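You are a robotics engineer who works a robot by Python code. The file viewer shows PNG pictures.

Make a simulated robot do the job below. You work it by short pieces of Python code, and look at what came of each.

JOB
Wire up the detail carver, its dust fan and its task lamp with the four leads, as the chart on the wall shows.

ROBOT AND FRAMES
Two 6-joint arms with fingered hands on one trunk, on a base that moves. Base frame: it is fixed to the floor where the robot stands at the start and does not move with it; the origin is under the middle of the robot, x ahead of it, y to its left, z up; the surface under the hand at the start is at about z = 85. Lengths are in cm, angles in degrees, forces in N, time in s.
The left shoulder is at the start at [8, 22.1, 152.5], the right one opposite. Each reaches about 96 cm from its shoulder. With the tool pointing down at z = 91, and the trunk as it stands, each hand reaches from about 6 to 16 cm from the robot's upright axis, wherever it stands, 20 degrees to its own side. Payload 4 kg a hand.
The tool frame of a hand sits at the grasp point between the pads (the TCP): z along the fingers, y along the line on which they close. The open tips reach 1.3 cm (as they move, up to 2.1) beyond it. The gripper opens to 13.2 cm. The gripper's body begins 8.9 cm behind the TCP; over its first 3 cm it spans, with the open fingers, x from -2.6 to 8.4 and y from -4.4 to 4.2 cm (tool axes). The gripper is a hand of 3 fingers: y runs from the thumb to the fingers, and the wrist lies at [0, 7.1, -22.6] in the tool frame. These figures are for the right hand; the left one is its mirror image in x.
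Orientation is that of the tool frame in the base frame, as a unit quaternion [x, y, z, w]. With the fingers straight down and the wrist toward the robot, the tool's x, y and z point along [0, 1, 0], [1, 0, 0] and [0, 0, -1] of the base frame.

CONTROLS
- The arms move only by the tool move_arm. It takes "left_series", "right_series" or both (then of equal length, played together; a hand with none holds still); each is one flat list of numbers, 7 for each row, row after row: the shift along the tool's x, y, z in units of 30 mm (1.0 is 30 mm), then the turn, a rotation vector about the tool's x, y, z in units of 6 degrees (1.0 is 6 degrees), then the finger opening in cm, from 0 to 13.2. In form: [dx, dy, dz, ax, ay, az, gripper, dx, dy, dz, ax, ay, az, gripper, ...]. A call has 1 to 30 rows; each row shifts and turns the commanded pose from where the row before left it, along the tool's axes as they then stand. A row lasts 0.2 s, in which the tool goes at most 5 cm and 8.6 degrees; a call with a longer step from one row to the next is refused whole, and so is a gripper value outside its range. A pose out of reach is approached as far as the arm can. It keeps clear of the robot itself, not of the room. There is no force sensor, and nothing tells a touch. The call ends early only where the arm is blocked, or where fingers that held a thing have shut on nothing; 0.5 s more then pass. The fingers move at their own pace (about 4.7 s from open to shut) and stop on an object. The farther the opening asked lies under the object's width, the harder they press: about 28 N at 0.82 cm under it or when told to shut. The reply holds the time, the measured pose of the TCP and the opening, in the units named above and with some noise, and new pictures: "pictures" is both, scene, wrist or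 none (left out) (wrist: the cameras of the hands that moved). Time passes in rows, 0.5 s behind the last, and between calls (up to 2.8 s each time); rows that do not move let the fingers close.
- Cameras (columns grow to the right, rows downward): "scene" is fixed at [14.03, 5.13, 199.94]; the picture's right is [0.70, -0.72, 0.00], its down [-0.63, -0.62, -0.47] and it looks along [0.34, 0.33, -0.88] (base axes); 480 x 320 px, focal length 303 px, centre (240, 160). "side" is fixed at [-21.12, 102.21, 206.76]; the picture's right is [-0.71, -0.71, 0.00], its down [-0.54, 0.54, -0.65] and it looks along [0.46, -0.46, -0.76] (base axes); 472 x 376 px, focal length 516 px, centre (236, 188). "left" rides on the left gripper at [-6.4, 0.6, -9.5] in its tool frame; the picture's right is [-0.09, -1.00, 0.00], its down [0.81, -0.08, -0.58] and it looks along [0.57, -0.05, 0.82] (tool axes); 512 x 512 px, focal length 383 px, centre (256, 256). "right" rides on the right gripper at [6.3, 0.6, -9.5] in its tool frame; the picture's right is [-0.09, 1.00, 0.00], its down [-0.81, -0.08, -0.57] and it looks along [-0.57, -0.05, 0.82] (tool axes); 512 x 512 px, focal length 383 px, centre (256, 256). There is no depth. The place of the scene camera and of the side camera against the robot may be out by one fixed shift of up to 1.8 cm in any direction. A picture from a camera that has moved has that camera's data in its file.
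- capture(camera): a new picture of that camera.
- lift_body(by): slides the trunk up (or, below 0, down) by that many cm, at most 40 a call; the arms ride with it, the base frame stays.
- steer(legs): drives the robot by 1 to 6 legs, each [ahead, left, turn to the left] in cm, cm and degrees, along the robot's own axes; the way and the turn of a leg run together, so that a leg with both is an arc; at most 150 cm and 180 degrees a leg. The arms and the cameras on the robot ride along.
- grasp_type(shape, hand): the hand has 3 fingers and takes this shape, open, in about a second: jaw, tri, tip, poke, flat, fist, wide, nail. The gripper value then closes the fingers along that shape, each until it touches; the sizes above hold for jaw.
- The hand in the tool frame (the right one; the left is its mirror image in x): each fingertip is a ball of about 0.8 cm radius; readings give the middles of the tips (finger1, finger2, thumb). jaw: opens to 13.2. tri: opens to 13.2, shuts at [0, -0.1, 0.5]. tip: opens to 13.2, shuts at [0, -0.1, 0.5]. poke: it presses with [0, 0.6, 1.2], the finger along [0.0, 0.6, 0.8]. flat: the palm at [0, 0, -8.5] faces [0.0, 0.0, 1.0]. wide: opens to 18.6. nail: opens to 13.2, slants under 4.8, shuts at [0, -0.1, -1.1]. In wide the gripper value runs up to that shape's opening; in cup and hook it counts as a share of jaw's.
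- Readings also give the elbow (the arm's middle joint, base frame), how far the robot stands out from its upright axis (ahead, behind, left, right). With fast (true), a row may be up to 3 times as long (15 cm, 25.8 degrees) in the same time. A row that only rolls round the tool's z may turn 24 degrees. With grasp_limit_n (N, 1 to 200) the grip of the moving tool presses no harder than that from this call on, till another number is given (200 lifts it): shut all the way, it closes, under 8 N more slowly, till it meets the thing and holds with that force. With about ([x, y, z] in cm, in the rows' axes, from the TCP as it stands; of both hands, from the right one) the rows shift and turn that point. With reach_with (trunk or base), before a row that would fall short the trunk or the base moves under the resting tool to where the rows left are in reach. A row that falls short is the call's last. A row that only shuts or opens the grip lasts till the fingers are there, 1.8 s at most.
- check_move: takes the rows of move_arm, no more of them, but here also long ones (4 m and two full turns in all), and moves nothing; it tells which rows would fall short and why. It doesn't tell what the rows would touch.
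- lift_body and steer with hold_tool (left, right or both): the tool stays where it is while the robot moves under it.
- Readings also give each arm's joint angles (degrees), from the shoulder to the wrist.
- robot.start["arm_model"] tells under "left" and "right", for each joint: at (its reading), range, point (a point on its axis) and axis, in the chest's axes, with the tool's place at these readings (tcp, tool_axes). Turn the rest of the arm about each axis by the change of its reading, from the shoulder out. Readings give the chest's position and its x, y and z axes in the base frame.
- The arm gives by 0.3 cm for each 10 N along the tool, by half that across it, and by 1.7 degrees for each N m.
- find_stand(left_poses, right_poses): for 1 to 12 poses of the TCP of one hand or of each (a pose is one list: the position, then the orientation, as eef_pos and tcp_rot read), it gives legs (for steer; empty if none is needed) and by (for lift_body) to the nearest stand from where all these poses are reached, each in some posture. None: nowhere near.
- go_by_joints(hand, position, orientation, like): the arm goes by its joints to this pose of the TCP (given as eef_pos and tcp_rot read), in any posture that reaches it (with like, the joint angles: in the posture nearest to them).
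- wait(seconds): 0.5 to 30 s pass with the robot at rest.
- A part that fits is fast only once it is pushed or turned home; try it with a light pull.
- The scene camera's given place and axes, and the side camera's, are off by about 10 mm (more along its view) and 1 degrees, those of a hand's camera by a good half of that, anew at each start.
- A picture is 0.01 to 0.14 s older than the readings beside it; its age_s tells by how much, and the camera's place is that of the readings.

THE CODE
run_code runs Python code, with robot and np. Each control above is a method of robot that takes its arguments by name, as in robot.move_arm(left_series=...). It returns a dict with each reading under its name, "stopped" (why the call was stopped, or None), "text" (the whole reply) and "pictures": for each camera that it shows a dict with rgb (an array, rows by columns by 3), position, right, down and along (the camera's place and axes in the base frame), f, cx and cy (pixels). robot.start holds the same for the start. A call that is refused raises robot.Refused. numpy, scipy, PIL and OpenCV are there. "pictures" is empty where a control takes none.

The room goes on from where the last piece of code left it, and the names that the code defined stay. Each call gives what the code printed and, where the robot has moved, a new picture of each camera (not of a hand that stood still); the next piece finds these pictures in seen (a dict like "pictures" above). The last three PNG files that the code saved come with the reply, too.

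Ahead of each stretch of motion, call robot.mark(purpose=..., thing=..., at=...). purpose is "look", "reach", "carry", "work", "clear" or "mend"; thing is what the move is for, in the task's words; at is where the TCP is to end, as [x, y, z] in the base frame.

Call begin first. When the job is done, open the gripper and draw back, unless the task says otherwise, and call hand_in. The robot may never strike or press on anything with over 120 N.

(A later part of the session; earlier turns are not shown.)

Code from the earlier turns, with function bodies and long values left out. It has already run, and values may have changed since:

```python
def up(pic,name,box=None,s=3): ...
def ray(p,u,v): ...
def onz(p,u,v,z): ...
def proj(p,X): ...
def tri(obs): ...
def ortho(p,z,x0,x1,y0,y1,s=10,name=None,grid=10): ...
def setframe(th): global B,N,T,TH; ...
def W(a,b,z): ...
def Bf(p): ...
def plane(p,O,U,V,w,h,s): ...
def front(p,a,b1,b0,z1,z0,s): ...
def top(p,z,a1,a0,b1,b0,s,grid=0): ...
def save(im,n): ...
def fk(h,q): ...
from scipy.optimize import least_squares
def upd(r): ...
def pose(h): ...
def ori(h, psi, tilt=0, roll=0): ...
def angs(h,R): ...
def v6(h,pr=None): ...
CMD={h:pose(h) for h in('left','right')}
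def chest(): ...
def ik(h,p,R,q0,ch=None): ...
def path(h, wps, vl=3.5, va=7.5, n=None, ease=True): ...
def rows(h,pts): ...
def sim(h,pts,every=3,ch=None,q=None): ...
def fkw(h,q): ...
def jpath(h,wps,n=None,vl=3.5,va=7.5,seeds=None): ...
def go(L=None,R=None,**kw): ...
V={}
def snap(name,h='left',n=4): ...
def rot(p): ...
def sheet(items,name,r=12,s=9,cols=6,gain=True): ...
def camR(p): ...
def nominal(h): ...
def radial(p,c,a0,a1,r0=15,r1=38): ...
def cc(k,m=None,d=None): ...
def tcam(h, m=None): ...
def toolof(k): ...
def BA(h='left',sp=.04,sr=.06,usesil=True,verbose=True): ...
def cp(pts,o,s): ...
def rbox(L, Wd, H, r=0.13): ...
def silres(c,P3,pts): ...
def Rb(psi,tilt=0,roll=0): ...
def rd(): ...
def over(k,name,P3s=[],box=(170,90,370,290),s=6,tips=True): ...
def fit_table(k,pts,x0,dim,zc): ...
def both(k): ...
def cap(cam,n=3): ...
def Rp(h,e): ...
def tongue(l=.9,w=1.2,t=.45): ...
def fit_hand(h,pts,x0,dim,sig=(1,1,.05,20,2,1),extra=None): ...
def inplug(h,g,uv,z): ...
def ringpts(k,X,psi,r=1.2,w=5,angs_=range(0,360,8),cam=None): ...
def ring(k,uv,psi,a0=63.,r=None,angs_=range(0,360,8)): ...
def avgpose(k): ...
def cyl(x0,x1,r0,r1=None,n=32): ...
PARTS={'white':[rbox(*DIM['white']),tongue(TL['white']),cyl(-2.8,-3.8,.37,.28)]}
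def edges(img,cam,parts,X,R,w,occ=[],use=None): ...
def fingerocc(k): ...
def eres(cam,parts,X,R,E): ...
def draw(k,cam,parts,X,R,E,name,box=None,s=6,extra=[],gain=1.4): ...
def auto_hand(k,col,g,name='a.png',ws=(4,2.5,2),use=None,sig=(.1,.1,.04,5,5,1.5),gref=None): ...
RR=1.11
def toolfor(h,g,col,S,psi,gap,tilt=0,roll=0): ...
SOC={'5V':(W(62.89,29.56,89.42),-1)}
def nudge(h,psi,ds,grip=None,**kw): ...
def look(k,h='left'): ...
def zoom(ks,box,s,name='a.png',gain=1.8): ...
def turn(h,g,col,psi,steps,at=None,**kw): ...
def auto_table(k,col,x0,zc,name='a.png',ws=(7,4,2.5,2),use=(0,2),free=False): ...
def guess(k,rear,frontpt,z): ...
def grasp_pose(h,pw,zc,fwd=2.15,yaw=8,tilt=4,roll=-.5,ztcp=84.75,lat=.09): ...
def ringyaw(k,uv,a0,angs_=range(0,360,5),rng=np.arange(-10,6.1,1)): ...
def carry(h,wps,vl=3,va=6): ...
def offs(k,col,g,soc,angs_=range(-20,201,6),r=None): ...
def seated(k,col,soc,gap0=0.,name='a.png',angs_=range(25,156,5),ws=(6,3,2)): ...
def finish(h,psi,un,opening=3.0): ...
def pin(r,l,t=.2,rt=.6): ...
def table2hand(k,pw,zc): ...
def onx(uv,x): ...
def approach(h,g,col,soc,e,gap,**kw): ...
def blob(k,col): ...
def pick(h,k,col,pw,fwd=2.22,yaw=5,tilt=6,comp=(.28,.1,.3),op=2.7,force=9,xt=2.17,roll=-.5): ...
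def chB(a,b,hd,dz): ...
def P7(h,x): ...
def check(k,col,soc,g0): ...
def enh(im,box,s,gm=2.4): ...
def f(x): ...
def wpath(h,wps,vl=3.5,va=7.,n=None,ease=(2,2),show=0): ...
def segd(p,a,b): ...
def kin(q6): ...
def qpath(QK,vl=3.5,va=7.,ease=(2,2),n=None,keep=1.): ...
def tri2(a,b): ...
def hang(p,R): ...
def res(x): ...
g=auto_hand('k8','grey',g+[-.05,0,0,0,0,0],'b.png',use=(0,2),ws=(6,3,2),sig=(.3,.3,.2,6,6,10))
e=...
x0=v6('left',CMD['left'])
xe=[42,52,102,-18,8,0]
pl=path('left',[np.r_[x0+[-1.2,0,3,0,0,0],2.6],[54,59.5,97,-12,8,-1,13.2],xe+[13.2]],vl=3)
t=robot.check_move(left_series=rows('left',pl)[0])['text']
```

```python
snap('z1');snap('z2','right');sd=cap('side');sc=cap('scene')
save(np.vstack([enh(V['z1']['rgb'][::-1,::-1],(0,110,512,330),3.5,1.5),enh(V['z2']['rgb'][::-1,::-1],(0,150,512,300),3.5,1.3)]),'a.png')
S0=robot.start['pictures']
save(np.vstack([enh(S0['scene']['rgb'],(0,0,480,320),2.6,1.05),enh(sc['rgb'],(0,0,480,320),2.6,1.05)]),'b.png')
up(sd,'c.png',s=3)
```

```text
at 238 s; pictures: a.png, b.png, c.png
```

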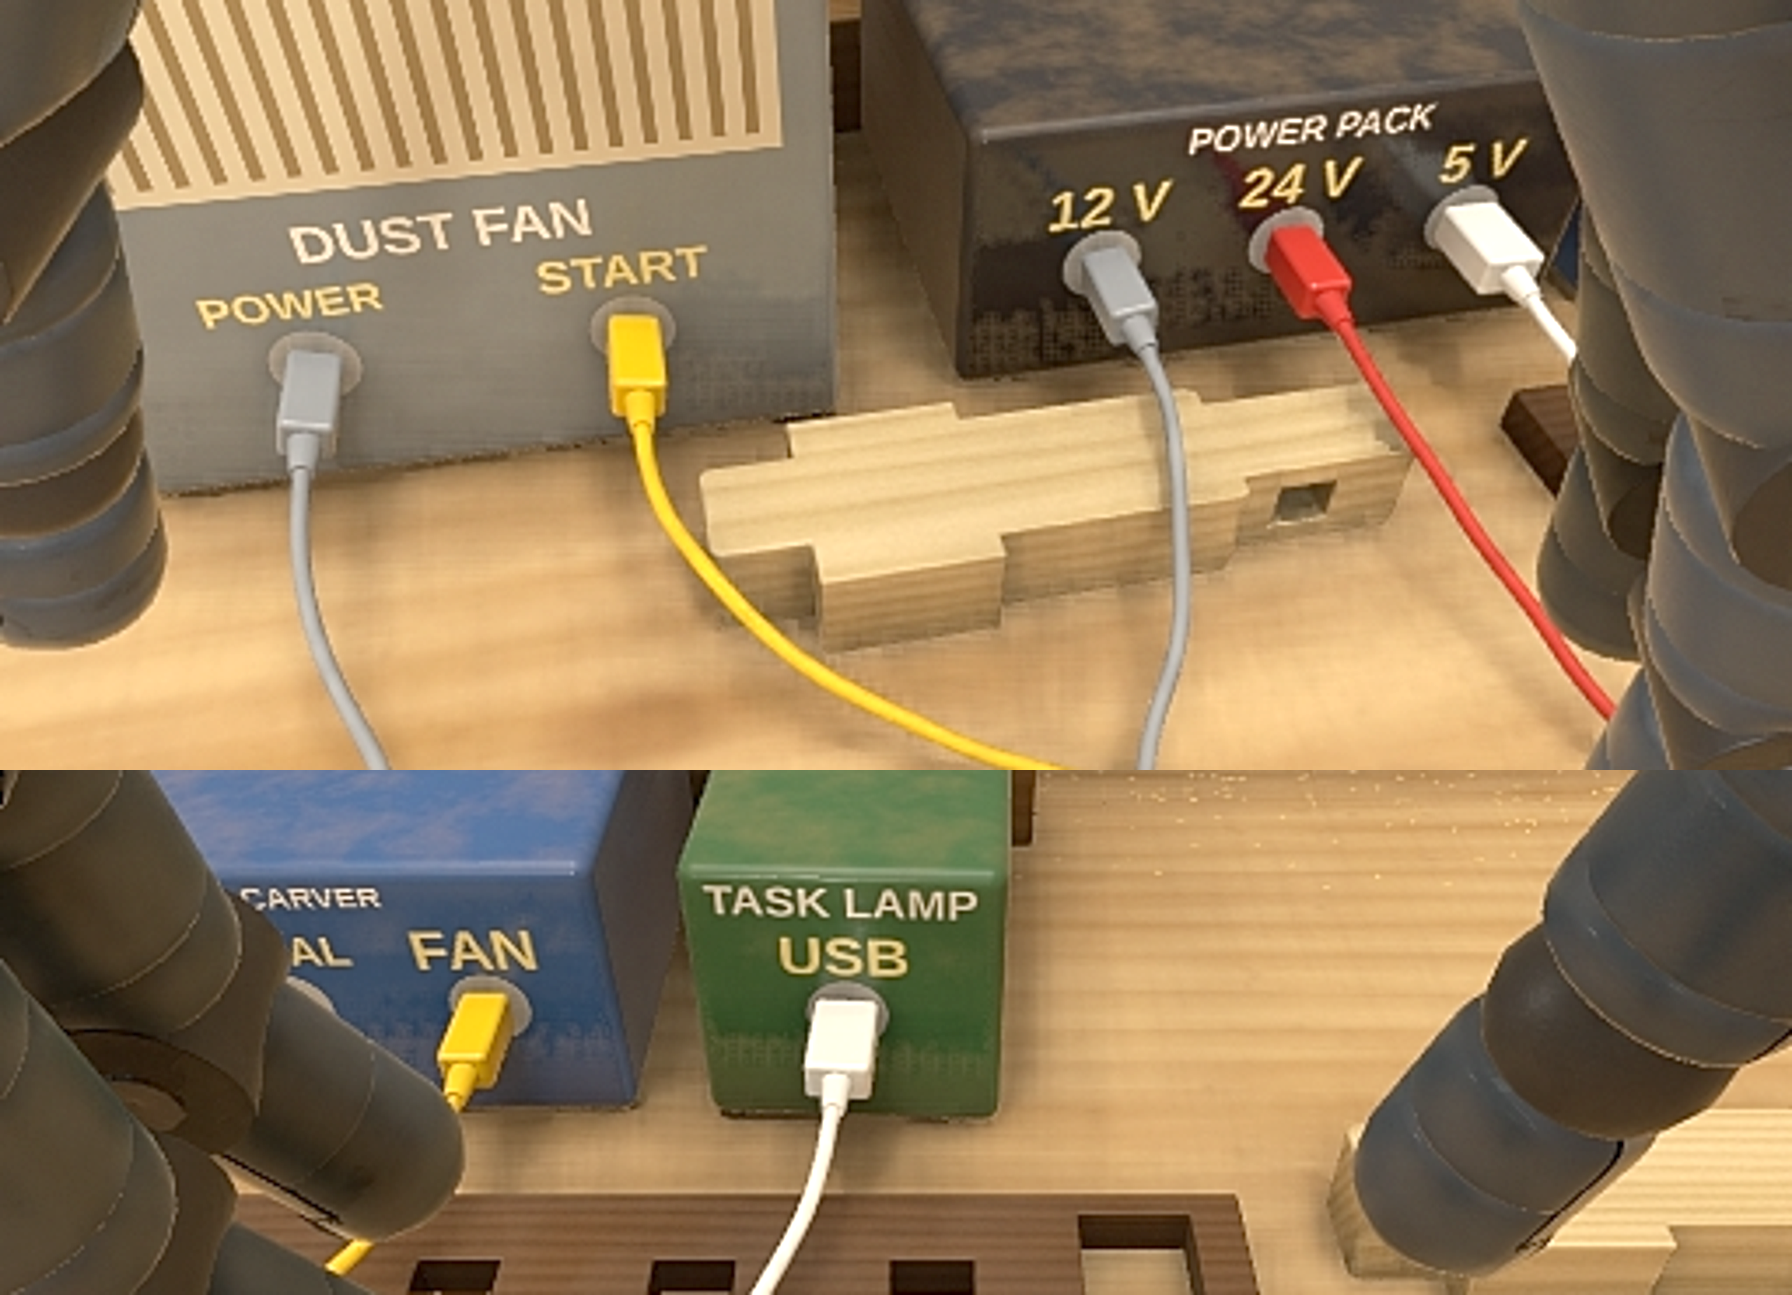

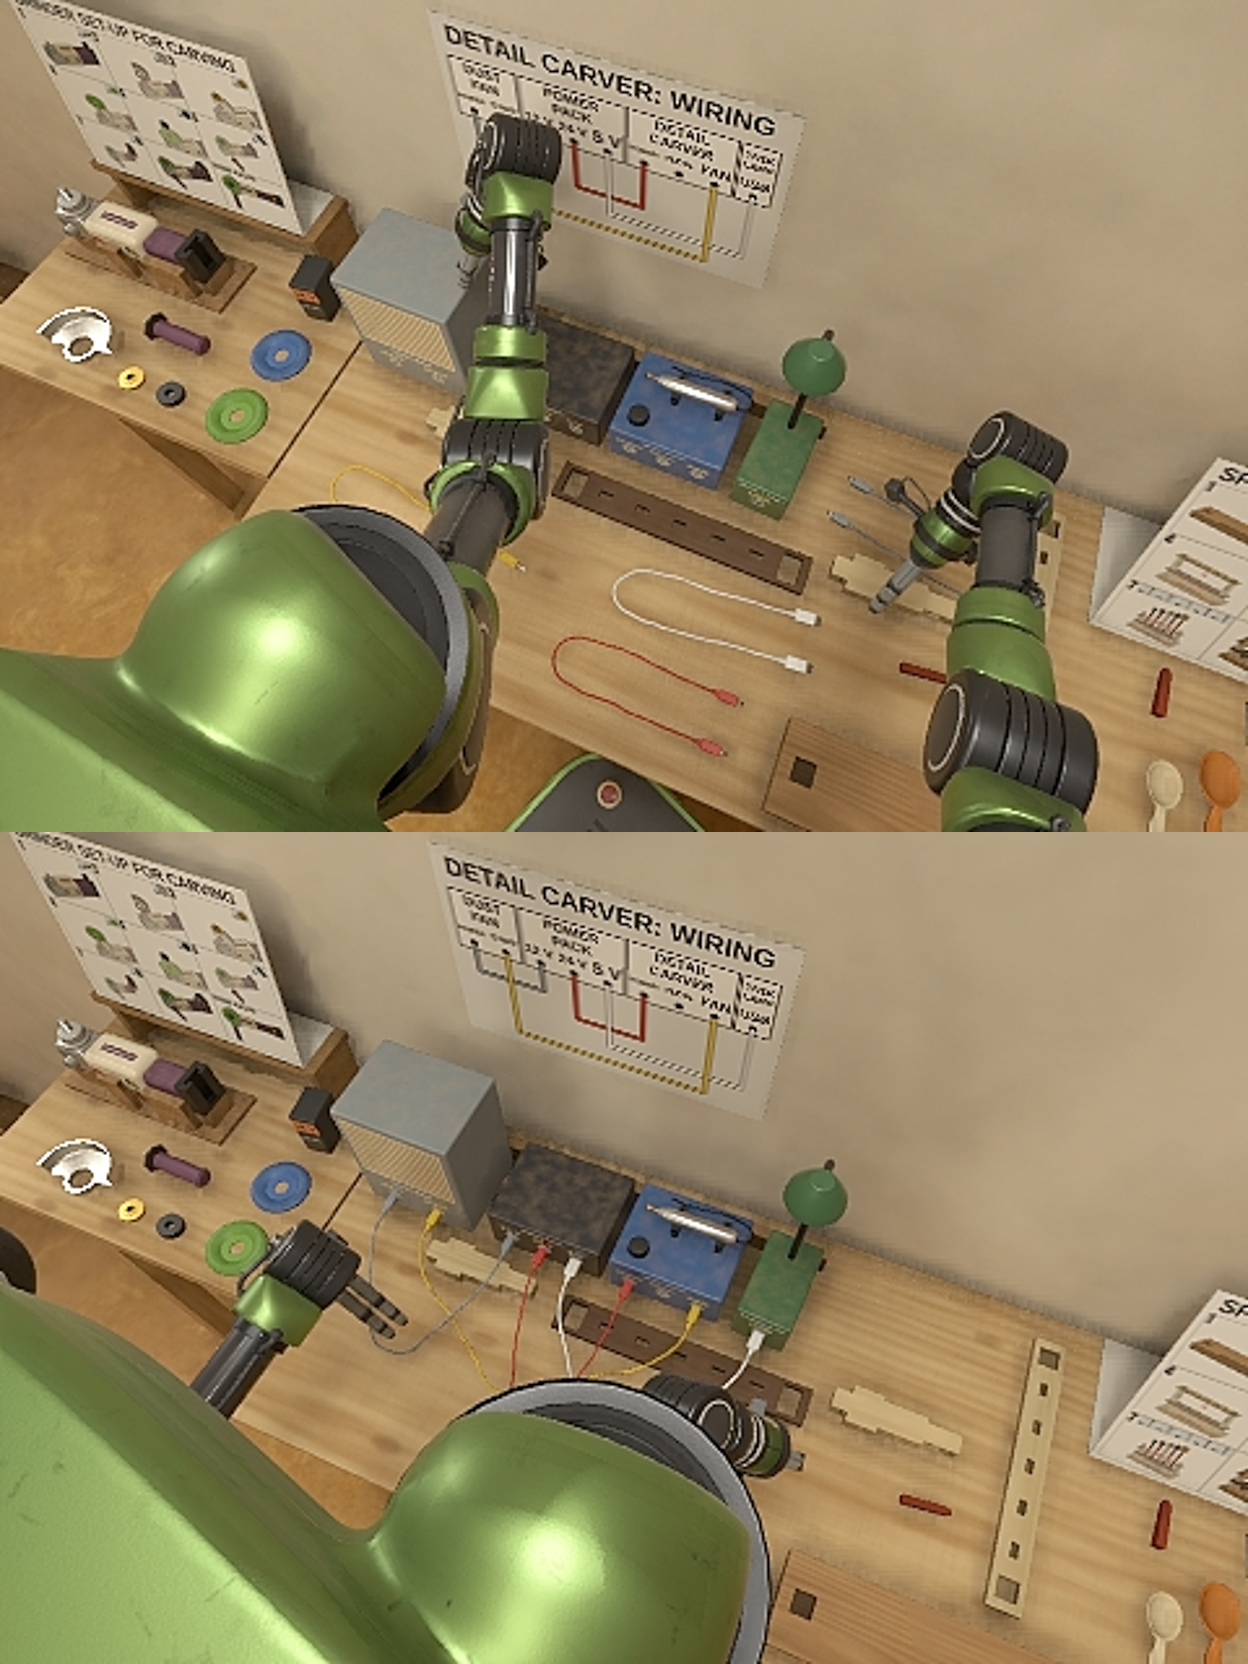

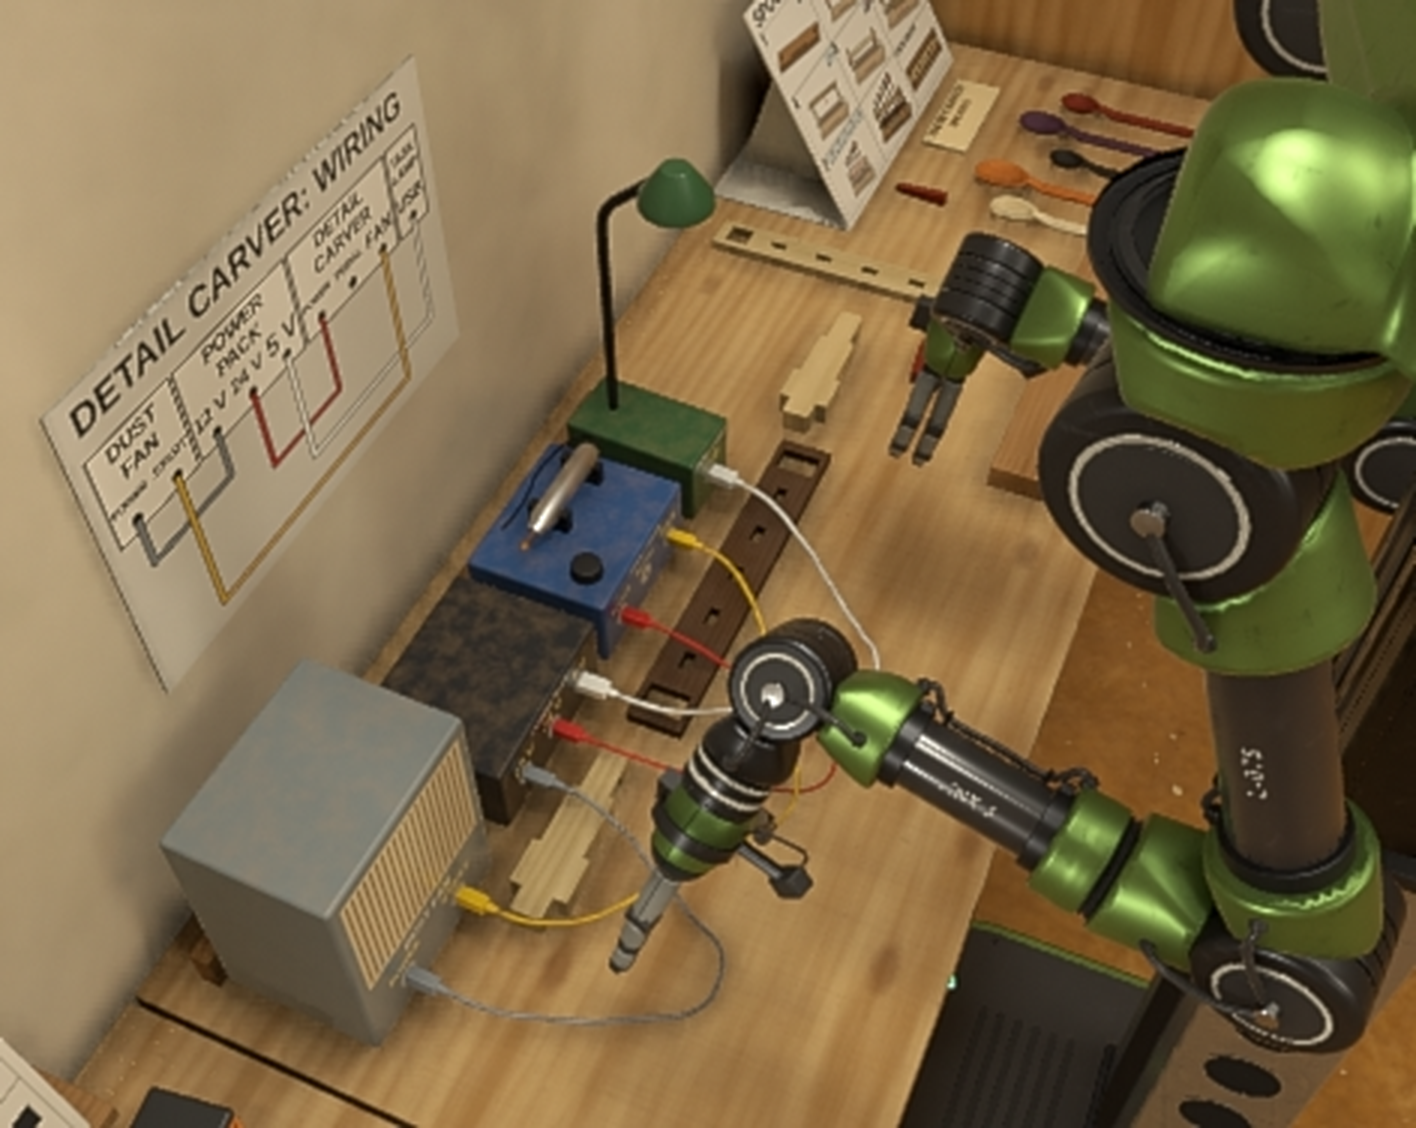

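```python
def gapfit(k,col,soc,uv,roll):
    S,psi=SOC[soc];c=cc(k);o,d=ray(c,*uv);X=o+d*((S-o)@d);R=Rb(psi);parts=PARTS[col]
    for w in(3,2):
        pts=ringpts(k,X,psi,RR,w,range(0,181,6));D=np.array([ray(c,*p)[1] for p in pts]);X0=X.copy()
        def f(x):
            t=((x-o)@R[:,0])/(D@R[:,0]);return np.r_[np.linalg.norm(o+D*t[:,None]-x,axis=1)-RR,(x-X0)@d*3]
        X=least_squares(f,X,loss='soft_l1',f_scale=.03).x
    y=np.array([0.03,0,0,roll])
    ps=lambda y:(X-R[:,0]*y[0],Rb(psi+y[1],y[2],y[3]))
    for w in(3,2):
        E=edges(V[k]['rgb'],c,parts,*ps(y),w,[],(0,2))
        def f(y):
            r=eres(c,parts,*ps(y),E)/.5;return np.r_[np.sign(r)*np.sqrt(np.log1p(r*r)),y[1:3]/2,(y[3]-roll)/3]
        y=least_squares(f,y).x
    print(soc,'gap,yaw,pitch,roll',y.round(2),len(E))
u1=lambda x,y:(512-x/3.5,512-110-y/3.5);u2=lambda x,y:(512-x/3.5,512-150-(y-770)/3.5)
for a in(('z1','grey','FPOW',u1(315,366),18),('z1','yellow','START',u1(633,330),11),('z1','grey','12V',u1(1102,263),-8),('z1','red','24V',u1(1287,240),1),('z1','white','5V',u1(1463,218),0),('z2','yellow','FAN',u2(490,1007),1),('z2','white','USB',u2(847,1012),0)):
    try:gapfit(*a)
    except Exception as ex:print(a[2],ex)
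save(np.hstack([enh(sc['rgb'],(195,150,275,200),11,1.3),enh(sd['rgb'],(170,180,250,230),11,1.3)]),'a.png')
```

```text
FPOW gap,yaw,pitch,roll [ 0.07  0.44  0.81 18.72] 51
START gap,yaw,pitch,roll [ 0.02  0.14  1.74 11.33] 49
12V gap,yaw,pitch,roll [ 0.06  0.8   1.37 -4.66] 44
24V gap,yaw,pitch,roll [0.06 0.31 1.44 1.36] 45
5V gap,yaw,pitch,roll [ 0.04  0.55  0.01 -2.74] 49
FAN gap,yaw,pitch,roll [ 0.04 -1.45  0.77 -0.95] 45
USB gap,yaw,pitch,roll [ 0.02 -0.21  0.81  0.12] 53
at 238 s; pictures: a.png
```

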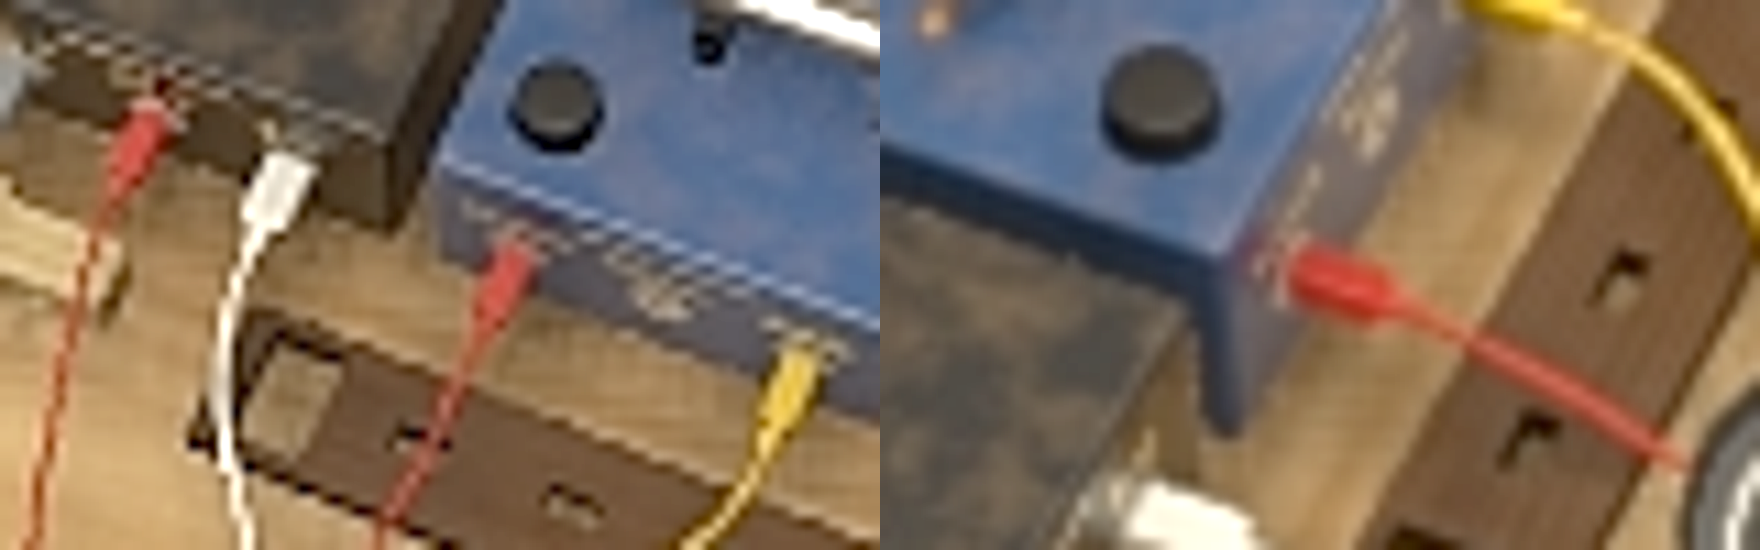

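Request:
hand_in()

```text
Handed in.
```

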